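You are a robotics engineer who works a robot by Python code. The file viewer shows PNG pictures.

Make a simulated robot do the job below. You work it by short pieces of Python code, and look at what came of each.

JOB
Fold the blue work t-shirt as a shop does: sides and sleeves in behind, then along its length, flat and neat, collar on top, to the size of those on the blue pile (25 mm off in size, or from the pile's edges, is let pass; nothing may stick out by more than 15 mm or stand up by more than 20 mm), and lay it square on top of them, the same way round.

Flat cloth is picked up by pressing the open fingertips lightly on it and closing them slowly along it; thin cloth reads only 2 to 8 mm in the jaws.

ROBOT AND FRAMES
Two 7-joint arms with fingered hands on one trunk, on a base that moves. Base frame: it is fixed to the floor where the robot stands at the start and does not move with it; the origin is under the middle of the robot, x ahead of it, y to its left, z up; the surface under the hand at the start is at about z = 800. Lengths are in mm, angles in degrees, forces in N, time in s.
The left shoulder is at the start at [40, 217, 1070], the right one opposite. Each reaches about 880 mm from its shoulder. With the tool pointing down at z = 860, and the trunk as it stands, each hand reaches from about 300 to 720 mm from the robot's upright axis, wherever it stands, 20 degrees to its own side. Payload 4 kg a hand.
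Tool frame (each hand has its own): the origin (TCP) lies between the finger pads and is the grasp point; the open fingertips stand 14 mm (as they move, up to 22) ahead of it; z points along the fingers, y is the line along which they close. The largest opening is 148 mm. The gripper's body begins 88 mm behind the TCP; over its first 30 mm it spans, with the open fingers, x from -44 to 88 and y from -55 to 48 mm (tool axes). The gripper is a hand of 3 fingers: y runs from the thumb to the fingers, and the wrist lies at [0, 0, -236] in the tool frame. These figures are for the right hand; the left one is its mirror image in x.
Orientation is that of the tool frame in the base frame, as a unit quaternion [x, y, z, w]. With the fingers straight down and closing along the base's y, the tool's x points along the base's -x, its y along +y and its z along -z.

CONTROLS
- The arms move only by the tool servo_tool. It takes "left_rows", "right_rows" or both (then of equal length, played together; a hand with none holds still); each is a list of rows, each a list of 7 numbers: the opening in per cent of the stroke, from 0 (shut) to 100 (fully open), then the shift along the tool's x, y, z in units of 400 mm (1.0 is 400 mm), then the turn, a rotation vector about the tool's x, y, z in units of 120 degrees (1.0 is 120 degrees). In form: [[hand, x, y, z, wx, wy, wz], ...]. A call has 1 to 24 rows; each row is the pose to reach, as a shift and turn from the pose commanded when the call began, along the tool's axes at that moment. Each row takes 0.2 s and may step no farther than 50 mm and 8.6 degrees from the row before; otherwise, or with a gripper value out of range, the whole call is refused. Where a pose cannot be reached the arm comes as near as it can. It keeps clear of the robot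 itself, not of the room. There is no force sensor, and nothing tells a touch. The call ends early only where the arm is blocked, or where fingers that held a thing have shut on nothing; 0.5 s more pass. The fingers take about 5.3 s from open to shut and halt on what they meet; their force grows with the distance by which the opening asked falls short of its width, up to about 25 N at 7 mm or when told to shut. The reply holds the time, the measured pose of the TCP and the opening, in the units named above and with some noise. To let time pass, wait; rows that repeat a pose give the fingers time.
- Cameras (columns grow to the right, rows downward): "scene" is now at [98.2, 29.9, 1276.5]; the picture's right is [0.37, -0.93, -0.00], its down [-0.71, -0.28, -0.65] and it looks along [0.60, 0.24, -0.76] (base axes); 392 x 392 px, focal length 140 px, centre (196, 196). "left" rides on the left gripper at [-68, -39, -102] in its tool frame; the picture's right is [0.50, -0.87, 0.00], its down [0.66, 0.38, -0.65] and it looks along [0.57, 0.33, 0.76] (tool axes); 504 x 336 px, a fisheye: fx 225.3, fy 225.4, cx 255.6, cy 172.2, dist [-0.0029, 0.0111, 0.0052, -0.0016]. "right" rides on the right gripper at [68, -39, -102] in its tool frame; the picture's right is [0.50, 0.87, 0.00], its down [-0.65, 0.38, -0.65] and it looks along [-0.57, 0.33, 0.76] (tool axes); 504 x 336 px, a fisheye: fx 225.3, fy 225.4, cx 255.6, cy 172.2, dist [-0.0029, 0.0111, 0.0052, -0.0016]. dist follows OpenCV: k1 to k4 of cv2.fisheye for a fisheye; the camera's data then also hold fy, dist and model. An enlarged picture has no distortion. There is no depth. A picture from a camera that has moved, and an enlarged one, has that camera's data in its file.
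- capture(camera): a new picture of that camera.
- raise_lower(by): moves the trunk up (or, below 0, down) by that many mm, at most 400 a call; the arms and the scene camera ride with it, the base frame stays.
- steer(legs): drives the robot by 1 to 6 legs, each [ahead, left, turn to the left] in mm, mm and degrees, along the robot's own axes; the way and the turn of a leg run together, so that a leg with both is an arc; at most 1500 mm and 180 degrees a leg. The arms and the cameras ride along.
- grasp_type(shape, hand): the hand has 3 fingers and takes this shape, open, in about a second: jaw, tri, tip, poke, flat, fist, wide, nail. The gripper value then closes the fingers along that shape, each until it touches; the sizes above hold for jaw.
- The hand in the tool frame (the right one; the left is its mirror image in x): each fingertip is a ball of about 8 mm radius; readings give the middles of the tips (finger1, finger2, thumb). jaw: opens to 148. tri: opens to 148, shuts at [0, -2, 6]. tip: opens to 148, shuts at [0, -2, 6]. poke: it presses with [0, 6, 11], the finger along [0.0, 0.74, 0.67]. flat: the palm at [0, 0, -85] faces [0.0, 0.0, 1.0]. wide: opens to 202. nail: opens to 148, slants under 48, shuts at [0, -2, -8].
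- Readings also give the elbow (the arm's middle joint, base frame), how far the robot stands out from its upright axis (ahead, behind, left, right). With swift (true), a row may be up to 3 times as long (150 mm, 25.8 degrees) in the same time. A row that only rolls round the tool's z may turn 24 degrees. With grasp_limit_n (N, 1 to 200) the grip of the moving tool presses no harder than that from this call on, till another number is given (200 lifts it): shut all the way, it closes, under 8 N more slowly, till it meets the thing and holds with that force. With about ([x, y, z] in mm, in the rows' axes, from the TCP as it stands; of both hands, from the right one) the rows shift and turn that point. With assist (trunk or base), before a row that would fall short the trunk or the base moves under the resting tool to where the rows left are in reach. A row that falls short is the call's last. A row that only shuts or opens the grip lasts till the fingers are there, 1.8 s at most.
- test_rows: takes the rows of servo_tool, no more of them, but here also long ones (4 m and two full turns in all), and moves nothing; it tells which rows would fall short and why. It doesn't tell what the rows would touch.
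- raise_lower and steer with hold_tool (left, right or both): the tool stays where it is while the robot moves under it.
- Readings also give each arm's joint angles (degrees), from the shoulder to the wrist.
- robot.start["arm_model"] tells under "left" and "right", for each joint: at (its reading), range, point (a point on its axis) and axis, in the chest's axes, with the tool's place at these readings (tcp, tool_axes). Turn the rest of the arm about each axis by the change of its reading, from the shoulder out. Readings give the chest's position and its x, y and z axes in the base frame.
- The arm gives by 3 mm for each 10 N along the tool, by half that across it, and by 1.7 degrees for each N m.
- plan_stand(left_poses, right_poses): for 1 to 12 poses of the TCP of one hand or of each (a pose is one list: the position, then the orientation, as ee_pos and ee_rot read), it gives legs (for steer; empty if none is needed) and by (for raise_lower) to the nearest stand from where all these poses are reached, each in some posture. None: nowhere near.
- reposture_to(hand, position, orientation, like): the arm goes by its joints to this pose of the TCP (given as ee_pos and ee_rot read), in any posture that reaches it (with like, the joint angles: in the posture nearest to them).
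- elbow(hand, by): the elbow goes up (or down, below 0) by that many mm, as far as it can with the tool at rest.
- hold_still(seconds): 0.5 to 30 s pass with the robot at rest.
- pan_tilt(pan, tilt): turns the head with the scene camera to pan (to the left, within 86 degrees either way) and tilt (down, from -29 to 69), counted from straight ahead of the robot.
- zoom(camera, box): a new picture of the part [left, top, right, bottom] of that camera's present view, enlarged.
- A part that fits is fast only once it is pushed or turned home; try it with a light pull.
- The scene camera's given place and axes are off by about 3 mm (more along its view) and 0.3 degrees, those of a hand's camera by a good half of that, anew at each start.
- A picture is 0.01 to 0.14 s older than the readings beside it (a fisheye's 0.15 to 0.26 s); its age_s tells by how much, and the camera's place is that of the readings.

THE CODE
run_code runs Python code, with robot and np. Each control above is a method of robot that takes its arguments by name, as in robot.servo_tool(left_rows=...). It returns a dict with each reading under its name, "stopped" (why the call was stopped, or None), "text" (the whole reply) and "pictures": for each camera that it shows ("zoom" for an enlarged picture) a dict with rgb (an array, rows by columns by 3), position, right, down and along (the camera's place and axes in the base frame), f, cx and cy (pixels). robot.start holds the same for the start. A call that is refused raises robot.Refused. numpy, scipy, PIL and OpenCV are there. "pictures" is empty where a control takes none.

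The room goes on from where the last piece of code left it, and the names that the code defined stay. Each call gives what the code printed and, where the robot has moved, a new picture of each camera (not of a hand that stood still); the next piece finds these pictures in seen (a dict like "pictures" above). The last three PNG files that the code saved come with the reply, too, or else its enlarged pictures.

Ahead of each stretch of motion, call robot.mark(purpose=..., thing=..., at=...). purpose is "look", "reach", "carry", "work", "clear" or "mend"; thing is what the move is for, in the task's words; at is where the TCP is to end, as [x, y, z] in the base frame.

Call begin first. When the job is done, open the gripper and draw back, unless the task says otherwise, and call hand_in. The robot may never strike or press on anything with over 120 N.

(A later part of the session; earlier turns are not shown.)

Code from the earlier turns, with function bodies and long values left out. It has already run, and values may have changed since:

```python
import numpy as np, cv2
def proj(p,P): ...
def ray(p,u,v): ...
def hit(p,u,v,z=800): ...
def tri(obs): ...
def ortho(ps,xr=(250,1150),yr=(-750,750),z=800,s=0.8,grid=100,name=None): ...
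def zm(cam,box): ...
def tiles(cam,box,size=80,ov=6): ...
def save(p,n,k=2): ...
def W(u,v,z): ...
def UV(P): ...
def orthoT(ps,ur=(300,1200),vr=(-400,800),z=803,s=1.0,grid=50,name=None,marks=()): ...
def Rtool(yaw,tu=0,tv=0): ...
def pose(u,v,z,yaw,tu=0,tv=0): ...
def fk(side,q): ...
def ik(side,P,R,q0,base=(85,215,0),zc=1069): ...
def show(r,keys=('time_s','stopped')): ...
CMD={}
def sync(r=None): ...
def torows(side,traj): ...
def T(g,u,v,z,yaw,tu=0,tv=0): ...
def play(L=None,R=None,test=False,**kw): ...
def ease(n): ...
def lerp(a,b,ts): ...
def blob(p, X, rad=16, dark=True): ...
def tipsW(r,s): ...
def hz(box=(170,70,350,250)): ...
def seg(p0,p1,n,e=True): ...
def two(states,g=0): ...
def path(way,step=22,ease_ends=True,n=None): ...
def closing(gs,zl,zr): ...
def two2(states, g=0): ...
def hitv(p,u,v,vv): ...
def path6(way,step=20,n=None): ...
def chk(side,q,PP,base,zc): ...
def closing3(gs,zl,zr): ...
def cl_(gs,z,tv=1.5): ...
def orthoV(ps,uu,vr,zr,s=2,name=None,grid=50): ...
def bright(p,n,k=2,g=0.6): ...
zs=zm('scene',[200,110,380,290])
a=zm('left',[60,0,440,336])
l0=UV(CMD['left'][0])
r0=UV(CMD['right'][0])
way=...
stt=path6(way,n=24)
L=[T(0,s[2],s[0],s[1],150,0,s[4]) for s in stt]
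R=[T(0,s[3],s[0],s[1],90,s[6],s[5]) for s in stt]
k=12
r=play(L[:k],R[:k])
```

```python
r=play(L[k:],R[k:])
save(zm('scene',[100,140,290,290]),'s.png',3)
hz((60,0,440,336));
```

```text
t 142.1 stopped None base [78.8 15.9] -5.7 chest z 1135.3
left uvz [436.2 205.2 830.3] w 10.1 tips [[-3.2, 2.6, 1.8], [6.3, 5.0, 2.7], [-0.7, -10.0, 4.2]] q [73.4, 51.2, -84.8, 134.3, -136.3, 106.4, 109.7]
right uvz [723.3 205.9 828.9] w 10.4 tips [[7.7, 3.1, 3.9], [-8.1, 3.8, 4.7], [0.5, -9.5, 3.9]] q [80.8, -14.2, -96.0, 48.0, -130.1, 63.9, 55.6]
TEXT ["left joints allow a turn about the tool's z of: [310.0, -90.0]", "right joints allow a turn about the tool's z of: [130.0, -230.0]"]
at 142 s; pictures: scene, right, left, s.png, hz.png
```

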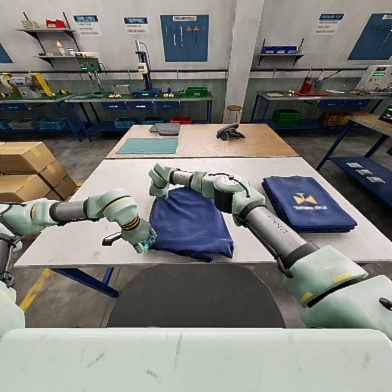

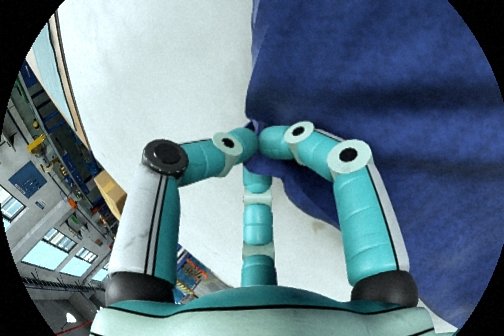

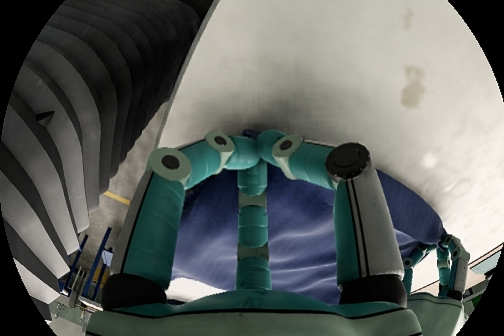

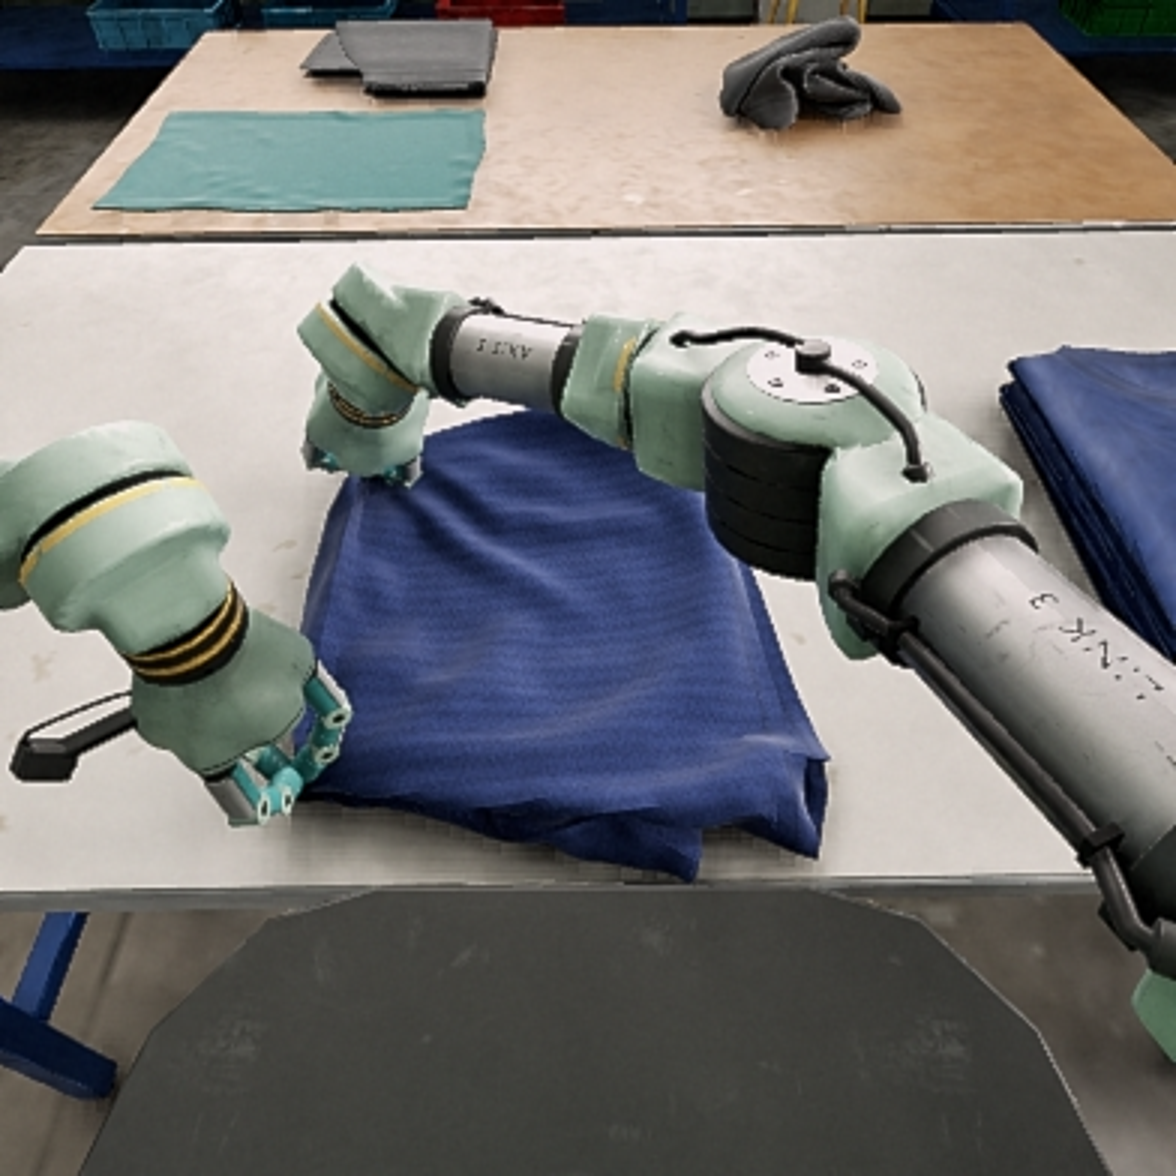

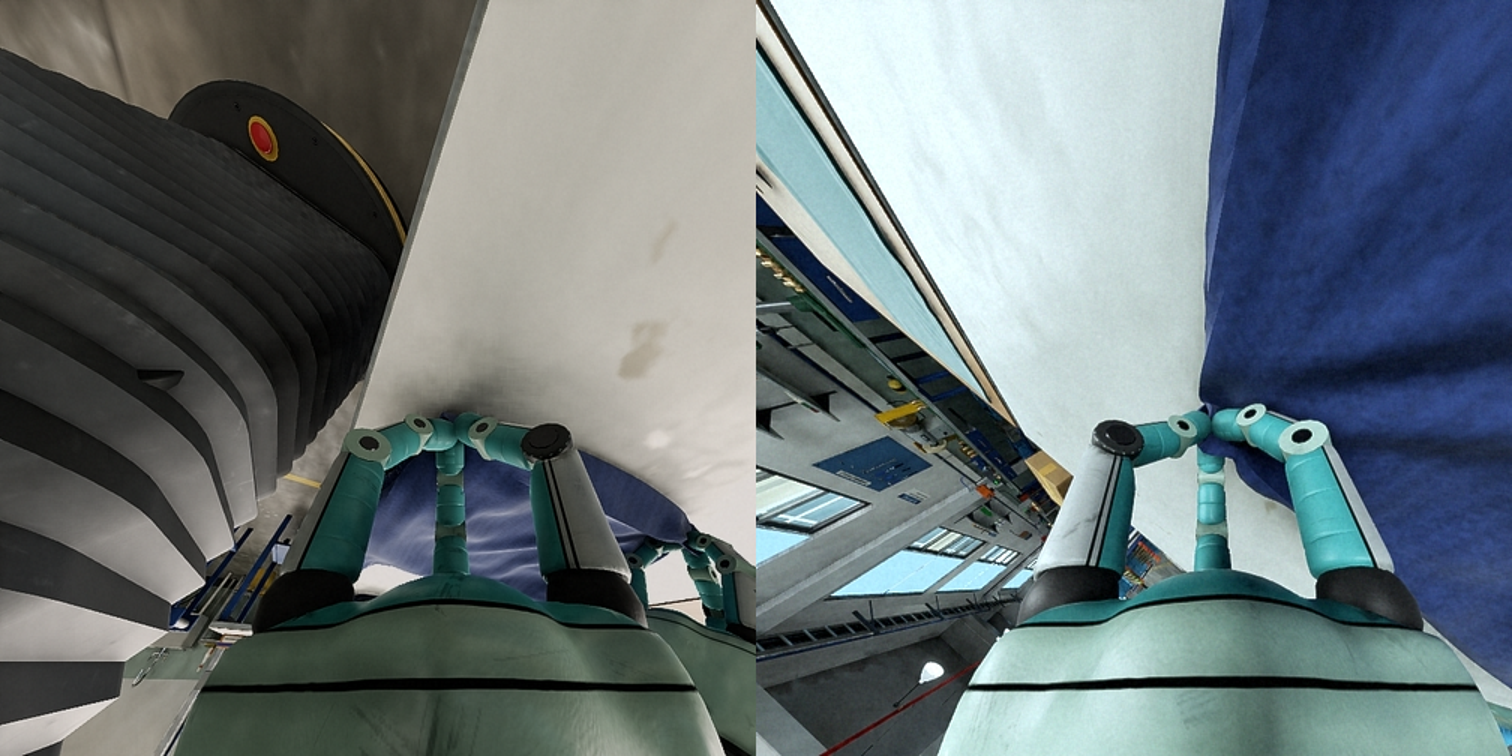

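```python
robot.mark(purpose='mend',thing='blue work t-shirt, let go and reach for the hem corners',at=list(W(440,-90,900)))
seq=[(4,0,0,0),(8,0,0,0),(12,0,1,0),(16,0,3,0),(20,0,8,0.05),(24,-2,20,0.1),(28,-10,40,0.2),(32,-30,62,0.35),(36,-65,78,0.5),(40,-105,88,0.7),(40,-140,92,0.85),(40,-165,92,1)]
L=[T(g,436,205+dv,830+dz,150,0,-4*(1-t)) for g,dv,dz,t in seq]; R=[T(g,722,205+dv,830+dz,90,26-11*t,18*(1-t)) for g,dv,dz,t in seq]
t_=play(L,R,test=True)
if 'every row' in t_['text']:
    r=play(L,R)
    save(zm('scene',[130,160,270,280]),'s.png',3)
    orthoT([seen['left']],ur=(330,830),vr=(-250,300),z=812,s=2,name='l.png');
    orthoT([seen['right']],ur=(330,830),vr=(-250,300),z=812,s=2,name='r.png');
```

```text
every row is in reach
left fingertips at the last pose, as now bent (base frame): [[434.0, 3.0, 920.0], [440.0, -3.0, 919.0], [444.0, 12.0, 918.0]]
right fingertips at the last pose, as now bent (base frame): [[721.0, -27.0, 917.0], [721.0, -11.0, 916.0], [733.0, -20.0, 920.0]]
t 145.8 stopped None base [78.8 15.8] -5.7 chest z 1135.3
left uvz [435.9  39.8 922.2] w 58.2 tips [[-31.7, 18.8, 5.9], [31.7, 18.7, 5.8], [0.3, -36.7, 6.1]] q [86.3, 18.3, -80.8, 124.1, -130.7, 122.2, 124.5]
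right uvz [722.9  40.  920.6] w 57.7 tips [[32.4, 17.7, 5.8], [-32.2, 19.8, 5.9], [-0.3, -38.6, 6.6]] q [97.2, -0.5, -101.9, 58.7, -117.4, 89.9, 32.6]
TEXT ["left joints allow a turn about the tool's z of: [310.0, -70.0]", "right joints allow a turn about the tool's z of: [160.0, -200.0]"]
at 146 s; pictures: scene, right, left, s.png, l.png, r.png
```

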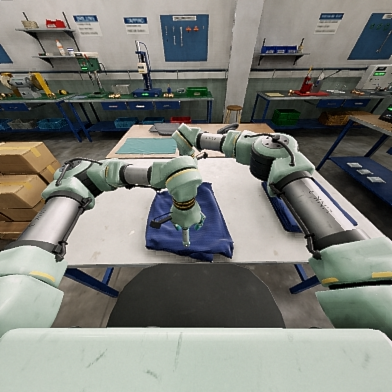

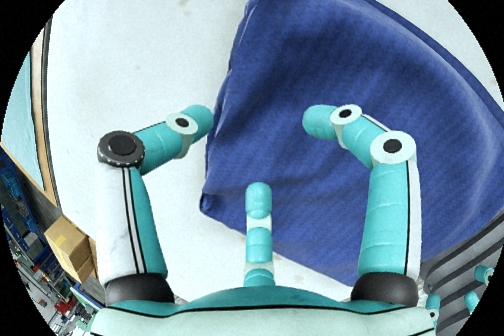

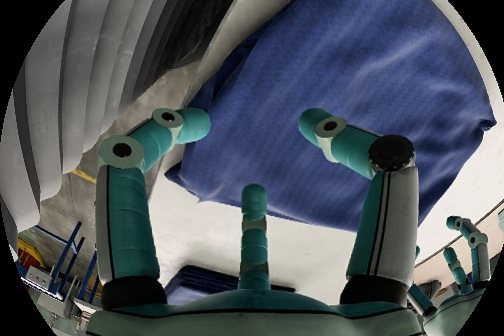

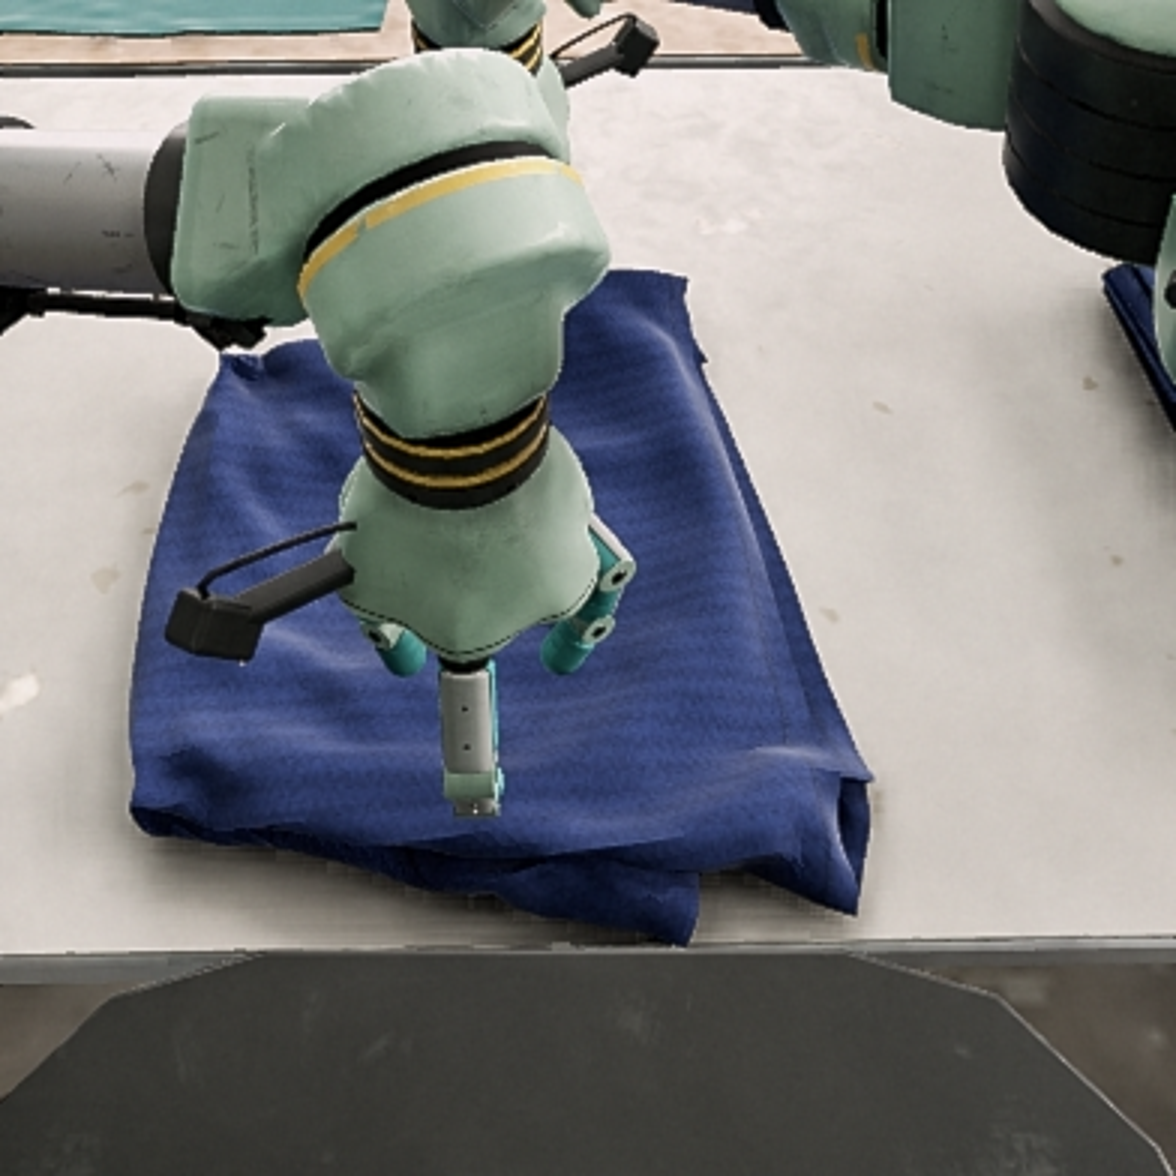

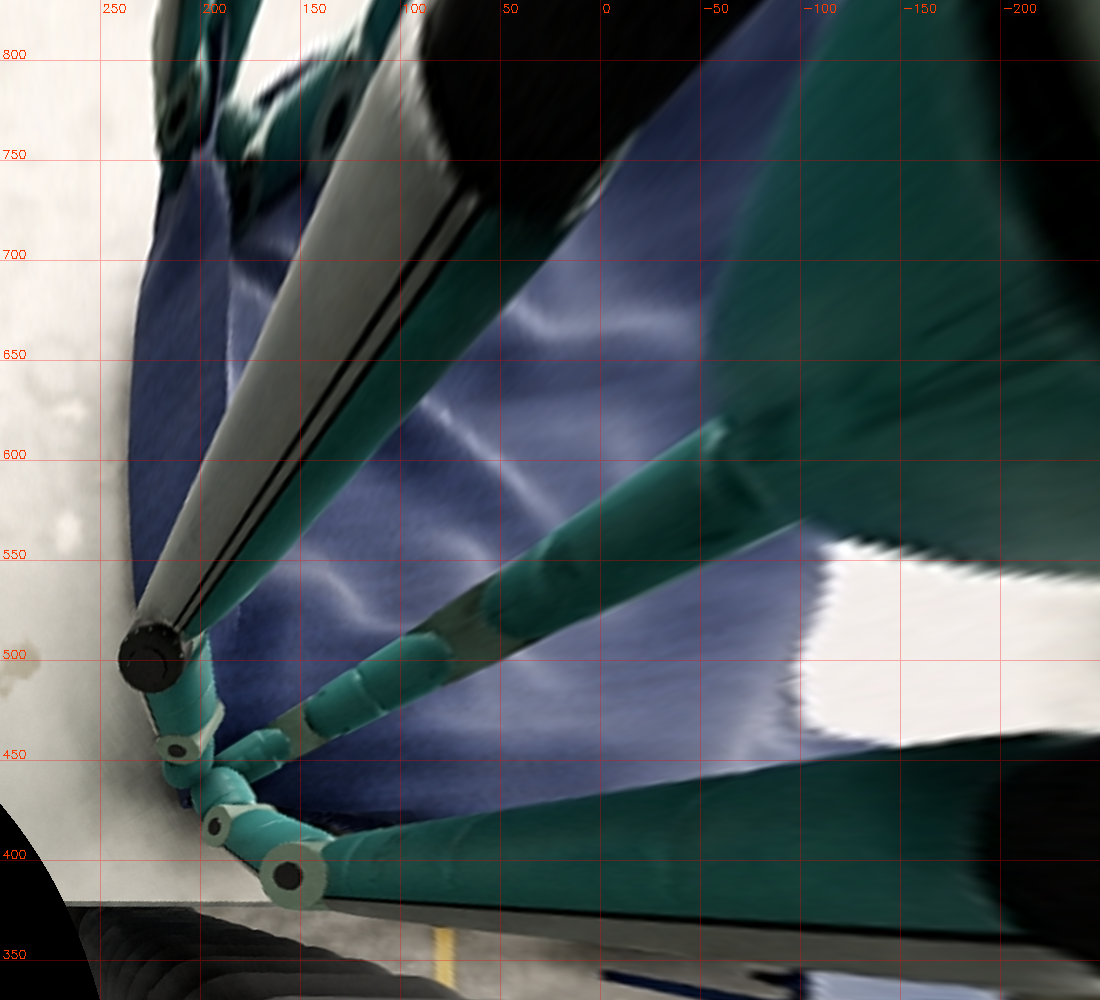

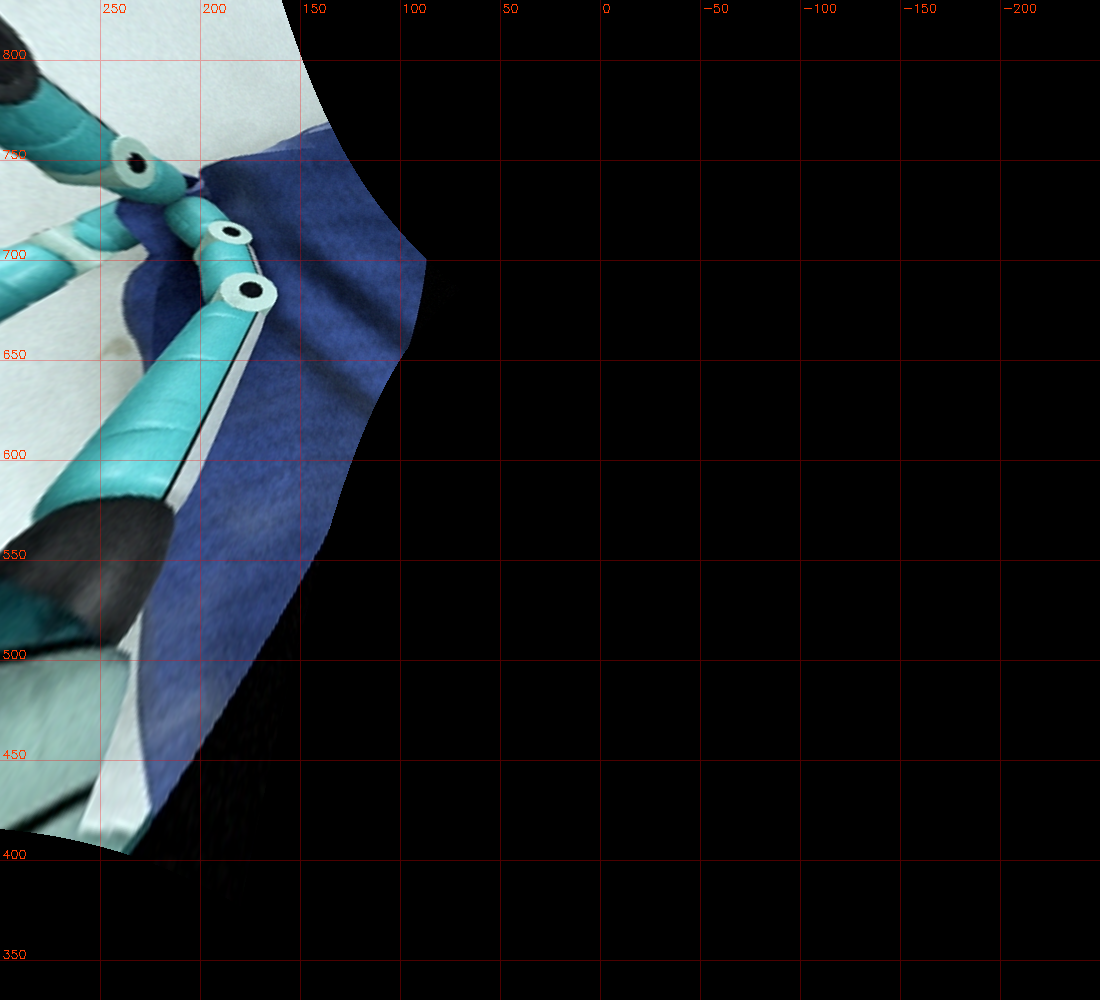

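```python
def cap(c): return robot.capture(camera=c)['pictures'][c]
def zz(cam,P,half):
    p=cap(cam); uv=proj(p,P); h,w=p['rgb'].shape[:2]
    x=float(np.clip(uv[0],half,w-half)); y=float(np.clip(uv[1],half,h-half)); return zm(cam,[x-half,y-half,x+half,y+half])
Tn=tiles('scene',[140,170,245,270],66); orthoT(Tn,ur=(330,850),vr=(-250,300),z=808,s=2,name='t.png');
a=zz('left',W(440,-100,810),70); bright(a,'a.png',2,0.7)
b=zm('right',[180,0,400,120]); bright(b,'b.png',2,0.7)
```

```text
at 146 s; pictures: t.png, a.png, b.png
```

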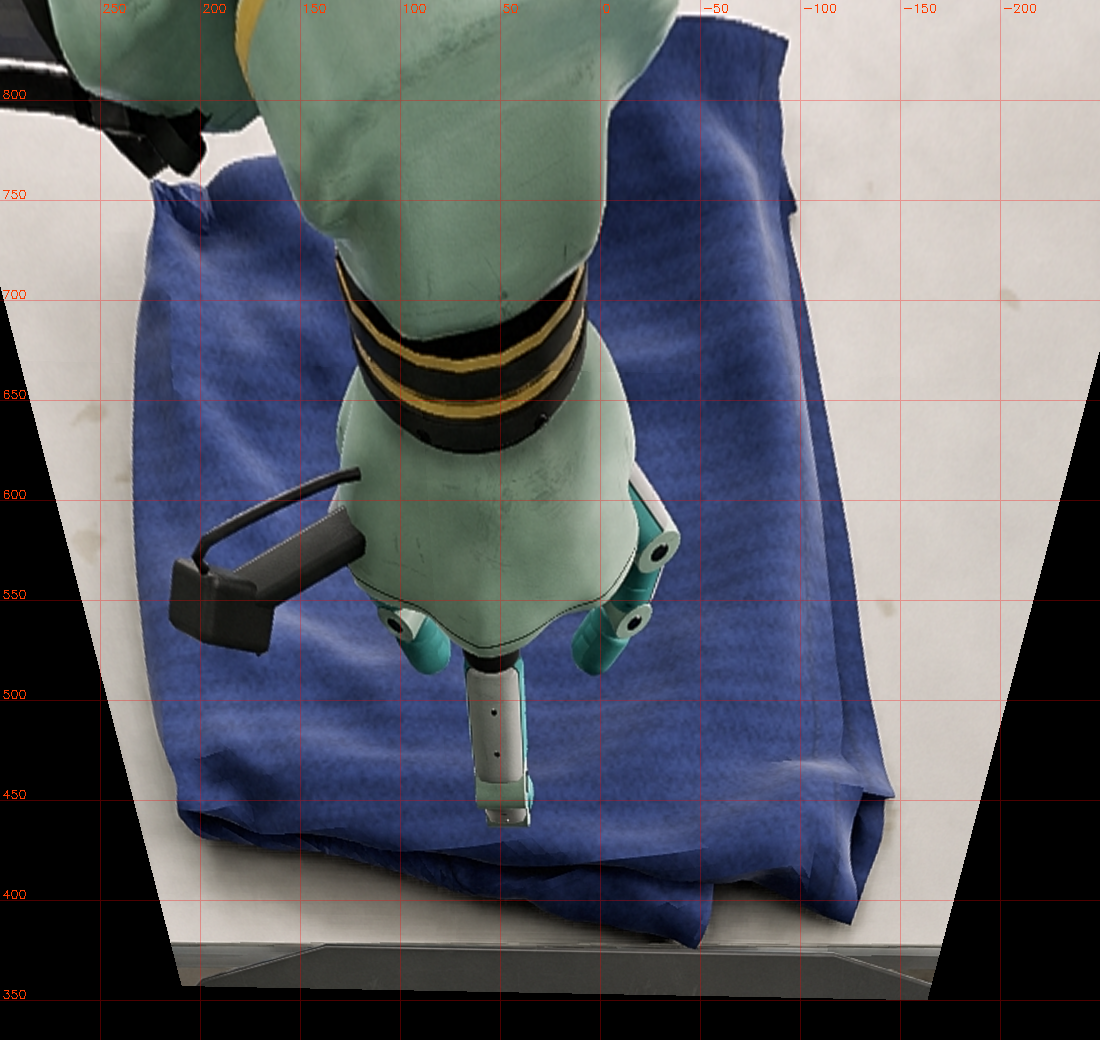

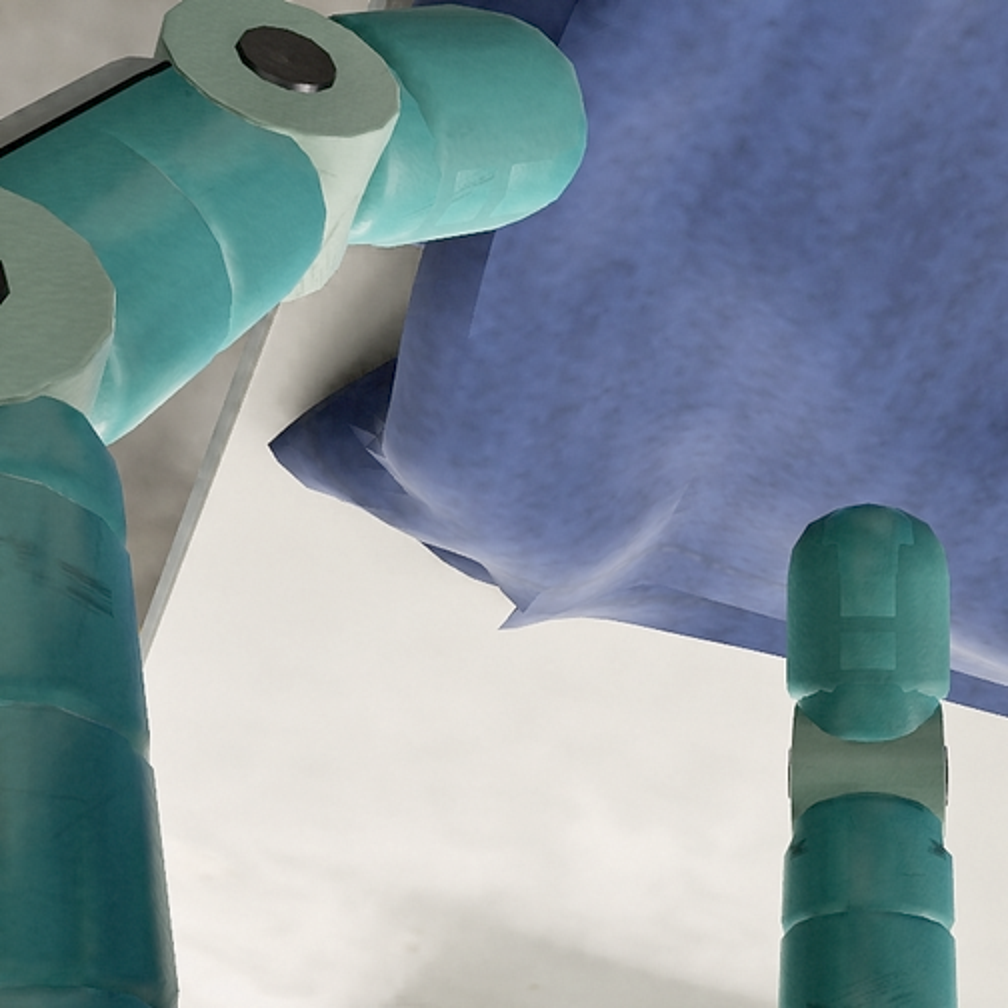

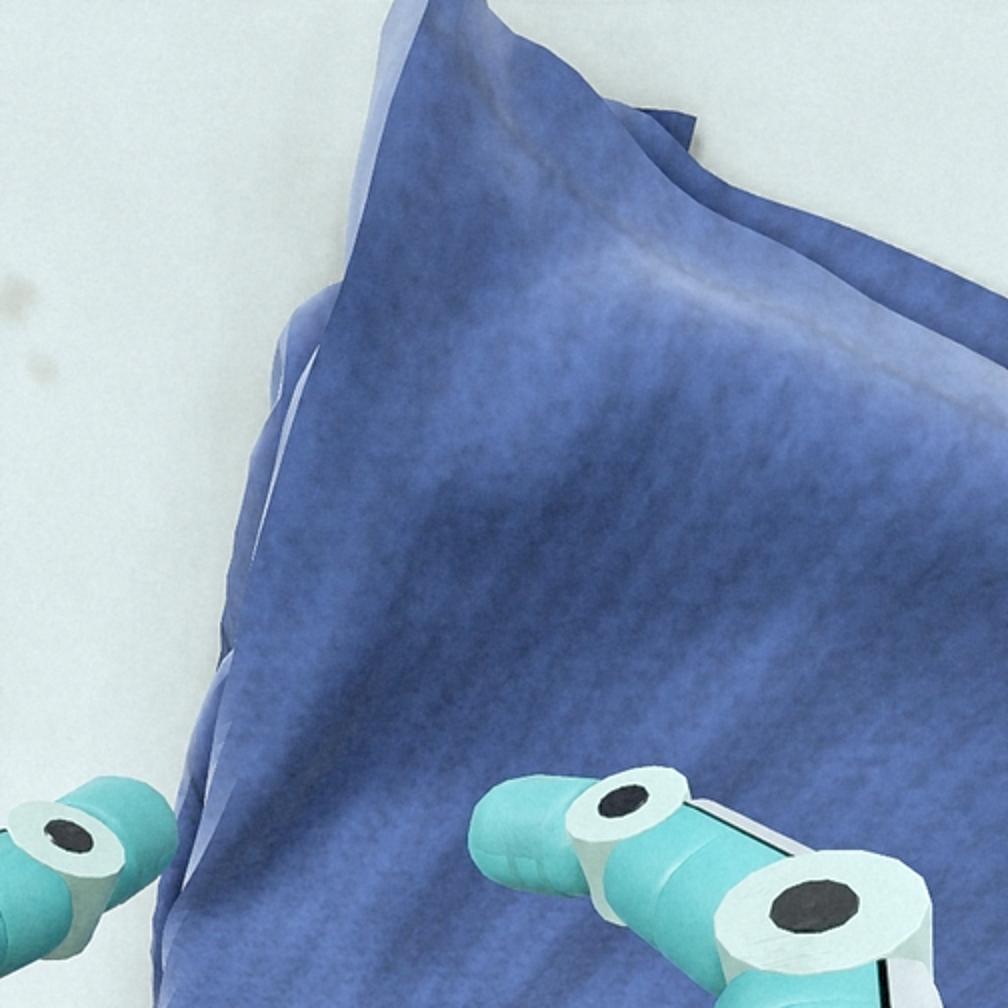

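```python
print('far shoulder end',UV(hit(b,335/2,285/2,808)),'flap corner',UV(hit(b,696/2,117/2,802)),'hem back',UV(hit(b,1000/2,295/2,803)),'hem front',UV(hit(b,1000/2,366/2,815)))
W0=36
l0=UV(CMD['left'][0]); r0=UV(CMD['right'][0])
lt=np.array([495,-118,865.]); rt=np.array([705,-85,865.])
L=[];R=[]
for t,tl in zip(ease(19),np.arange(1,20)/19):
    e3=np.array([t,t,t**2])
    L.append(T(W0,*(l0+(lt-l0)*e3),150*(1-tl))); R.append(T(W0,*(r0+(rt-r0)*e3),90*(1-tl),15*(1-t)))
t_=play(L,R,test=True)
```

```text
far shoulder end [798.9 -45.9 808. ] flap corner [ 748.3 -101.8  802. ] hem back [ 677.3 -110.4  803. ] hem front [670.8 -99.6 815. ]
every row is in reach
left fingertips at the last pose, as now bent (base frame): [[517.0, -142.0, 859.0], [453.0, -136.0, 859.0], [481.0, -195.0, 859.0]]
right fingertips at the last pose, as now bent (base frame): [[666.0, -122.0, 858.0], [730.0, -126.0, 858.0], [694.0, -181.0, 858.0]]
at 146 s; pictures: scene
```

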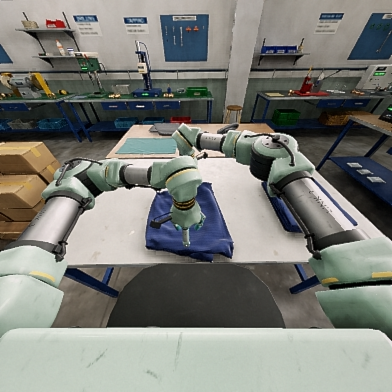

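```python
lt=np.array([480,-118,865.]); rt=np.array([725,-88,865.]); YL,YR=-5,12
L=[];R=[]
for t,tl in zip(ease(19),np.arange(1,20)/19):
    e3=np.array([t,t,t**2])
    L.append(T(W0,*(l0+(lt-l0)*e3),150+(YL-150)*tl)); R.append(T(W0,*(r0+(rt-r0)*e3),90+(YR-90)*tl,15*(1-t)))
t_=play(L,R,test=True)
if 'every row' in t_['text']:
    robot.mark(purpose='mend',thing='blue work t-shirt, pinch the hem to open it out',at=list(W(480,-118,815)))
    r=play(L,R); print(tipsW(r,'left'),tipsW(r,'right'))
    cl,cr=cap('left'),cap('right')
    orthoT([cl],ur=(360,620),vr=(-220,30),z=808,s=3,name='l.png',marks=[tuple(t[:2]) for t in tipsW(r,'left')]);
    orthoT([cr],ur=(600,860),vr=(-220,30),z=808,s=3,name='r.png',marks=[tuple(t[:2]) for t in tipsW(r,'right')]);
    hz((110,0,400,290))
```

```text
every row is in reach
left fingertips at the last pose, as now bent (base frame): [[504.0, -143.0, 859.0], [441.0, -133.0, 859.0], [463.0, -193.0, 859.0]]
right fingertips at the last pose, as now bent (base frame): [[682.0, -134.0, 858.0], [746.0, -124.0, 858.0], [721.0, -185.0, 858.0]]
t 151.0 stopped None base [78.8 15.9] -5.7 chest z 1135.3
left uvz [ 479.7 -117.9  864.7] w 53.6 tips [[-30.0, 16.2, 6.1], [30.4, 16.9, 5.7], [0.0, -34.1, 6.2]] q [96.1, -6.3, -103.2, 91.7, -111.1, 90.5, -24.1]
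right uvz [726.1 -88.2 864.4] w 53.6 tips [[29.5, 17.8, 6.4], [-29.1, 16.9, 4.7], [-0.2, -35.6, 6.3]] q [89.9, 8.0, -98.5, 46.4, -115.3, 100.4, 83.9]
TEXT ["left joints allow a turn about the tool's z of: [150.0, -220.0]", "right joints allow a turn about the tool's z of: [90.0, -250.0]"]
[[ 511.  -104.4  858.5]
 [ 450.9  -98.4  859. ]
 [ 476.7 -151.9  858.6]] [[ 693.5  -77.   858. ]
 [ 751.   -65.5  859.8]
 [ 733.8 -122.9  858. ]]
at 151 s; pictures: scene, right, left, l.png, r.png, hz.png
```

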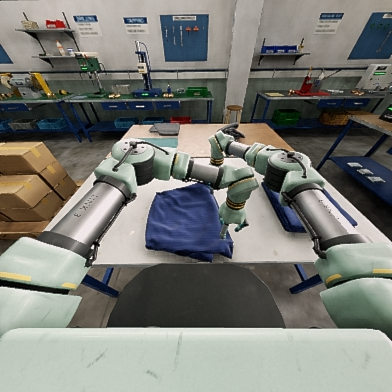

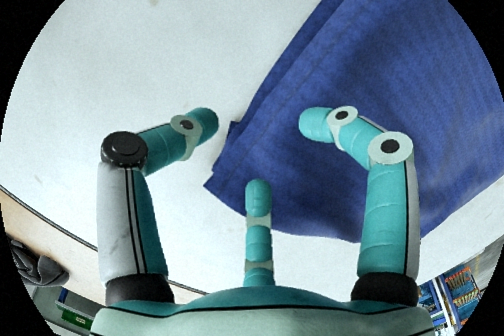

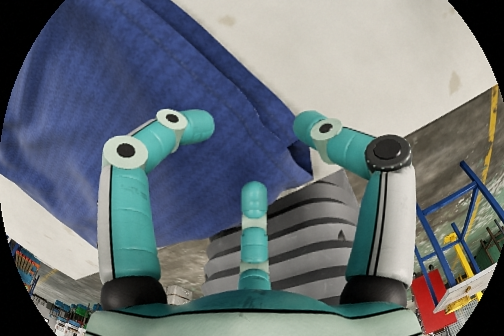

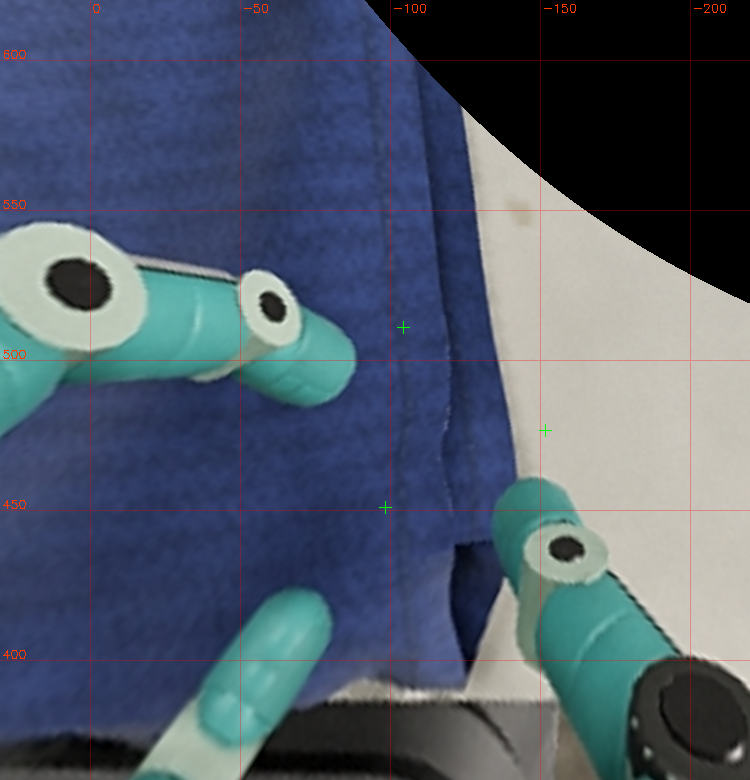

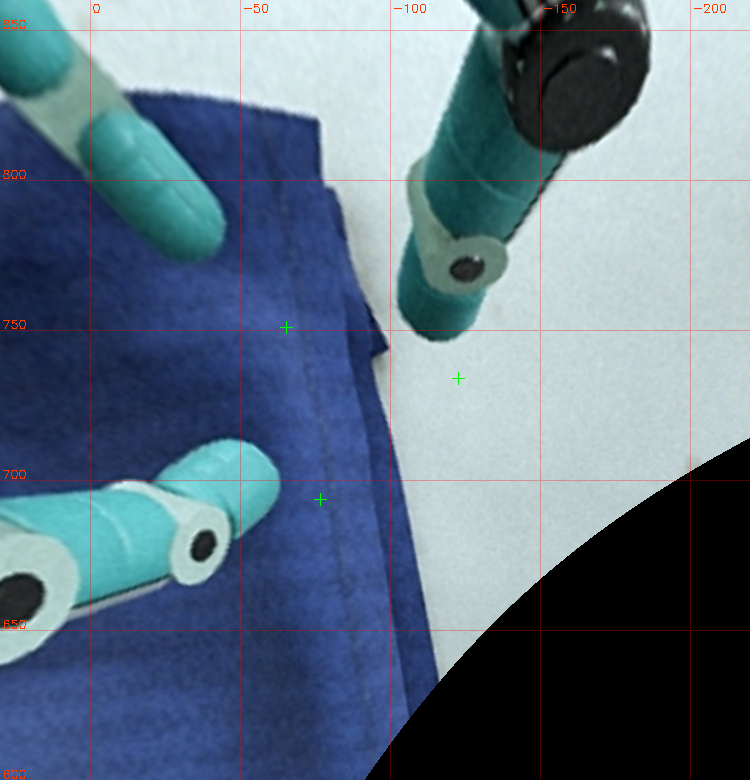

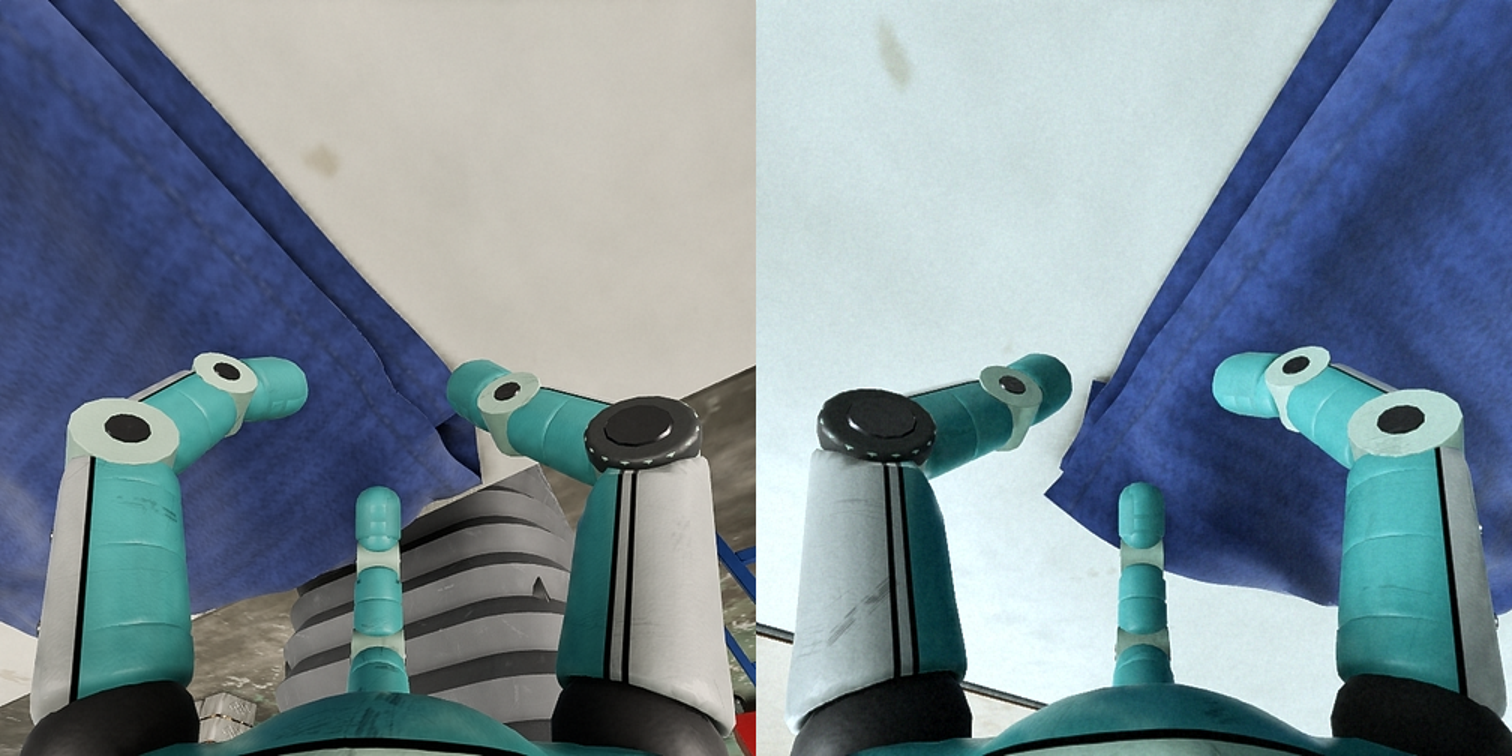

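```python
def pinch(cL,yL,cR,yR,z,W0=36,zs=(845,828,819),tl=(0,0),tr=(0,0),pre=None):
    """press the open tips on the cloth, close slowly keeping the two fingers on their line; c = (u,v) of the TCP at the start"""
    out=[]
    for c,y,tt,zz_ in ((cL,yL,tl,z[0]),(cR,yR,tr,z[1])):
        if c is None: out.append(None); continue
        dirv=np.array([-np.sin(np.radians(y)),np.cos(np.radians(y))]); rows=[]
        for h in list(zs)+[815.3,814,814]: rows.append(T(W0,c[0],c[1],h-814+zz_,y,*tt))
        for g in list(np.linspace(W0,0,int(round(W0/3.3))+1)[1:])+[0,0]:
            p=np.array(c)+dirv*0.37*(W0-max(g,3)); rows.append(T(g,p[0],p[1],zz_,y,*tt))
        out.append(rows)
    return out
L,R=pinch((480,-114),YL,(725,-85),YR,(813.8,813.5))
r=play(L,R); print(tipsW(r,'left'),tipsW(r,'right'))
if not r['stopped']:
    l0=UV(CMD['left'][0]); r0=UV(CMD['right'][0])
    st_=((1,6),(4,18),(10,34),(18,52),(24,64))
    L=[T(0,l0[0],l0[1]+dv,l0[2]+dz,YL) for dv,dz in st_]; R=[T(0,r0[0],r0[1]+dv,r0[2]+dz,YR) for dv,dz in st_]
    r=play(L,R)
hz((110,0,400,290)); save(zm('scene',[130,160,270,280]),'s.png',3)
```

```text
t 155.1 stopped None base [78.8 15.8] -5.7 chest z 1134.9
left uvz [ 481.  -101.2  814.2] w 12.0 tips [[-5.7, 3.1, 1.9], [7.3, 5.0, 3.2], [0.0, -6.6, 3.0]] q [90.7, -4.5, -106.4, 92.6, -115.8, 87.6, -22.4]
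right uvz [724.1 -72.8 814. ] w 20.0 tips [[7.7, 3.8, 2.0], [-8.0, 3.1, 0.7], [-0.3, -11.6, 1.8]] q [84.9, 5.0, -98.4, 42.3, -116.0, 95.8, 85.3]
TEXT ["left joints allow a turn about the tool's z of: [150.0, -220.0]", "right joints allow a turn about the tool's z of: [90.0, -250.0]"]
[[ 487.   -98.6  812.3]
 [ 474.2  -95.6  811. ]
 [ 480.4 -107.8  811.2]] [[715.8 -70.7 812. ]
 [731.3 -68.1 813.3]
 [726.8 -84.1 812.2]]
t 156.7 stopped None base [78.8 15.9] -5.7 chest z 1134.8
left uvz [481.7 -77.5 878. ] w 12.0 tips [[-5.7, 3.1, 1.9], [7.3, 5.0, 3.2], [0.0, -6.6, 3.0]] q [97.8, 0.0, -102.5, 98.8, -111.4, 91.3, -23.7]
right uvz [723.4 -48.5 876.8] w 19.2 tips [[7.7, 3.8, 2.0], [-8.0, 3.1, 0.7], [-0.3, -11.6, 1.8]] q [91.1, 3.0, -98.8, 43.0, -114.7, 101.9, 84.9]
TEXT ["left joints allow a turn about the tool's z of: [150.0, -230.0]", "right joints allow a turn about the tool's z of: [90.0, -250.0]"]
at 158 s; pictures: scene, right, left, hz.png, s.png
```

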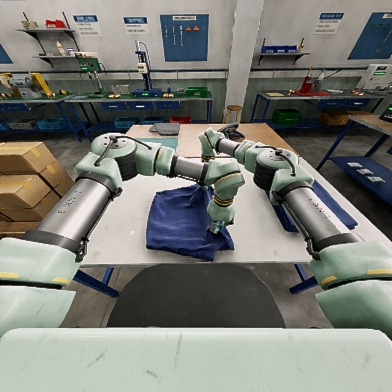

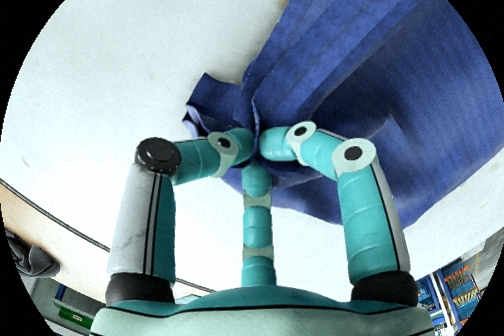

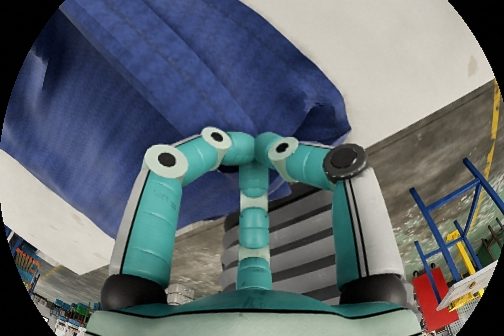

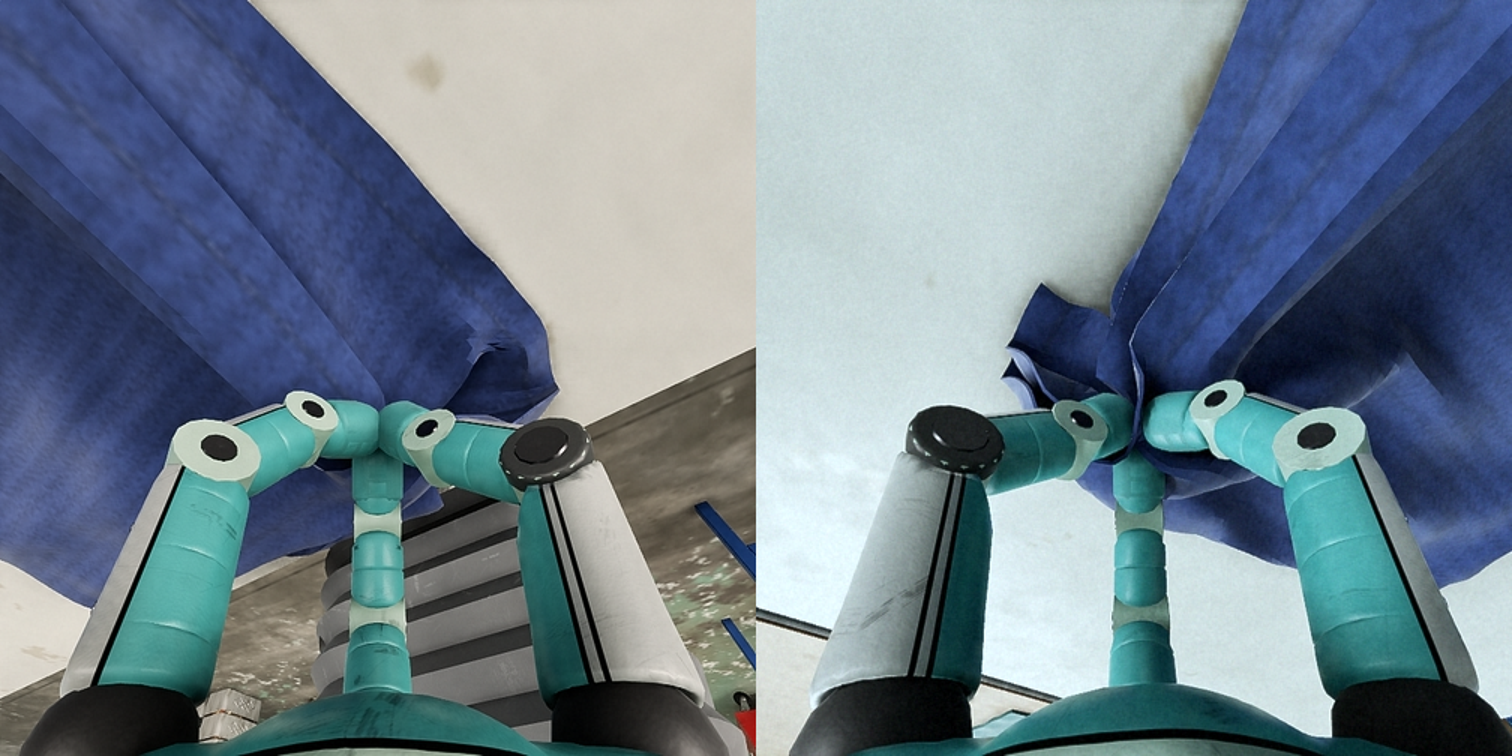

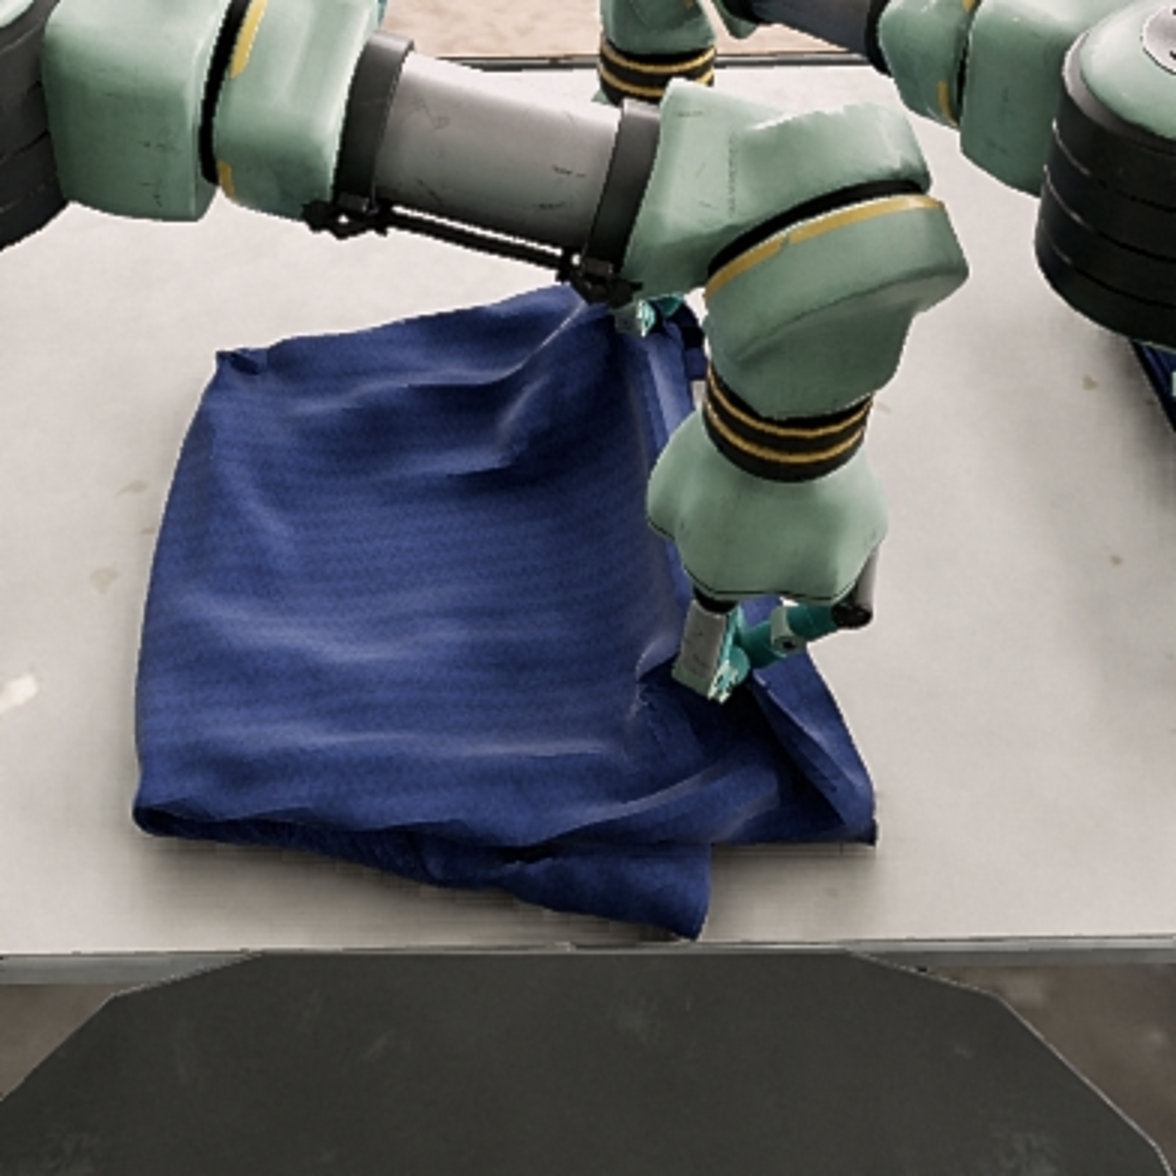

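```python
l0=UV(CMD['left'][0]); r0=UV(CMD['right'][0])
robot.mark(purpose='mend',thing='blue work t-shirt, open it out face down',at=list(W(472,490,930)))
way=[(0,878,0),(55,975,0.4),(110,1035,0.7),(175,1075,1)]
stt=path6(way,n=12)
L=[T(0,l0[0]-8*s[2],l0[1]+s[0]+14*s[2],s[1]+8*s[2],YL) for s in stt]; R=[T(0,r0[0]-8*s[2],r0[1]+s[0]-14*s[2],s[1]-8*s[2],YR,28*s[2],5*s[2]) for s in stt]
t_=play(L,R,test=True)
if 'every row' in t_['text']:
    r=play(L,R)
    hz((60,0,440,336)); save(zm('scene',[110,130,280,290]),'s.png',3)
```

```text
every row is in reach
left fingertips at the last pose, as now bent (base frame): [[487.0, 74.0, 1081.0], [474.0, 78.0, 1080.0], [480.0, 65.0, 1080.0]]
right fingertips at the last pose, as now bent (base frame): [[715.0, 56.0, 1061.0], [728.0, 57.0, 1069.0], [723.0, 42.0, 1065.0]]
t 162.0 stopped None base [78.8 15.9] -5.7 chest z 1134.9
left uvz [ 473.1  111.5 1082.7] w 12.0 tips [[-5.7, 3.1, 1.9], [7.3, 5.0, 3.2], [0.0, -6.6, 3.0]] q [122.1, 30.1, -95.2, 113.7, -95.2, 108.6, -46.6]
right uvz [ 714.6  111.8 1065.8] w 17.2 tips [[7.7, 3.8, 2.0], [-7.5, 4.0, 2.0], [-0.2, -9.9, 3.1]] q [106.2, -4.4, -89.5, 62.9, -129.3, 97.3, 116.9]
TEXT ["left joints allow a turn about the tool's z of: [120.0, -220.0]", "right joints allow a turn about the tool's z of: [70.0, -290.0]"]
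at 163 s; pictures: scene, right, left, hz.png, s.png
```

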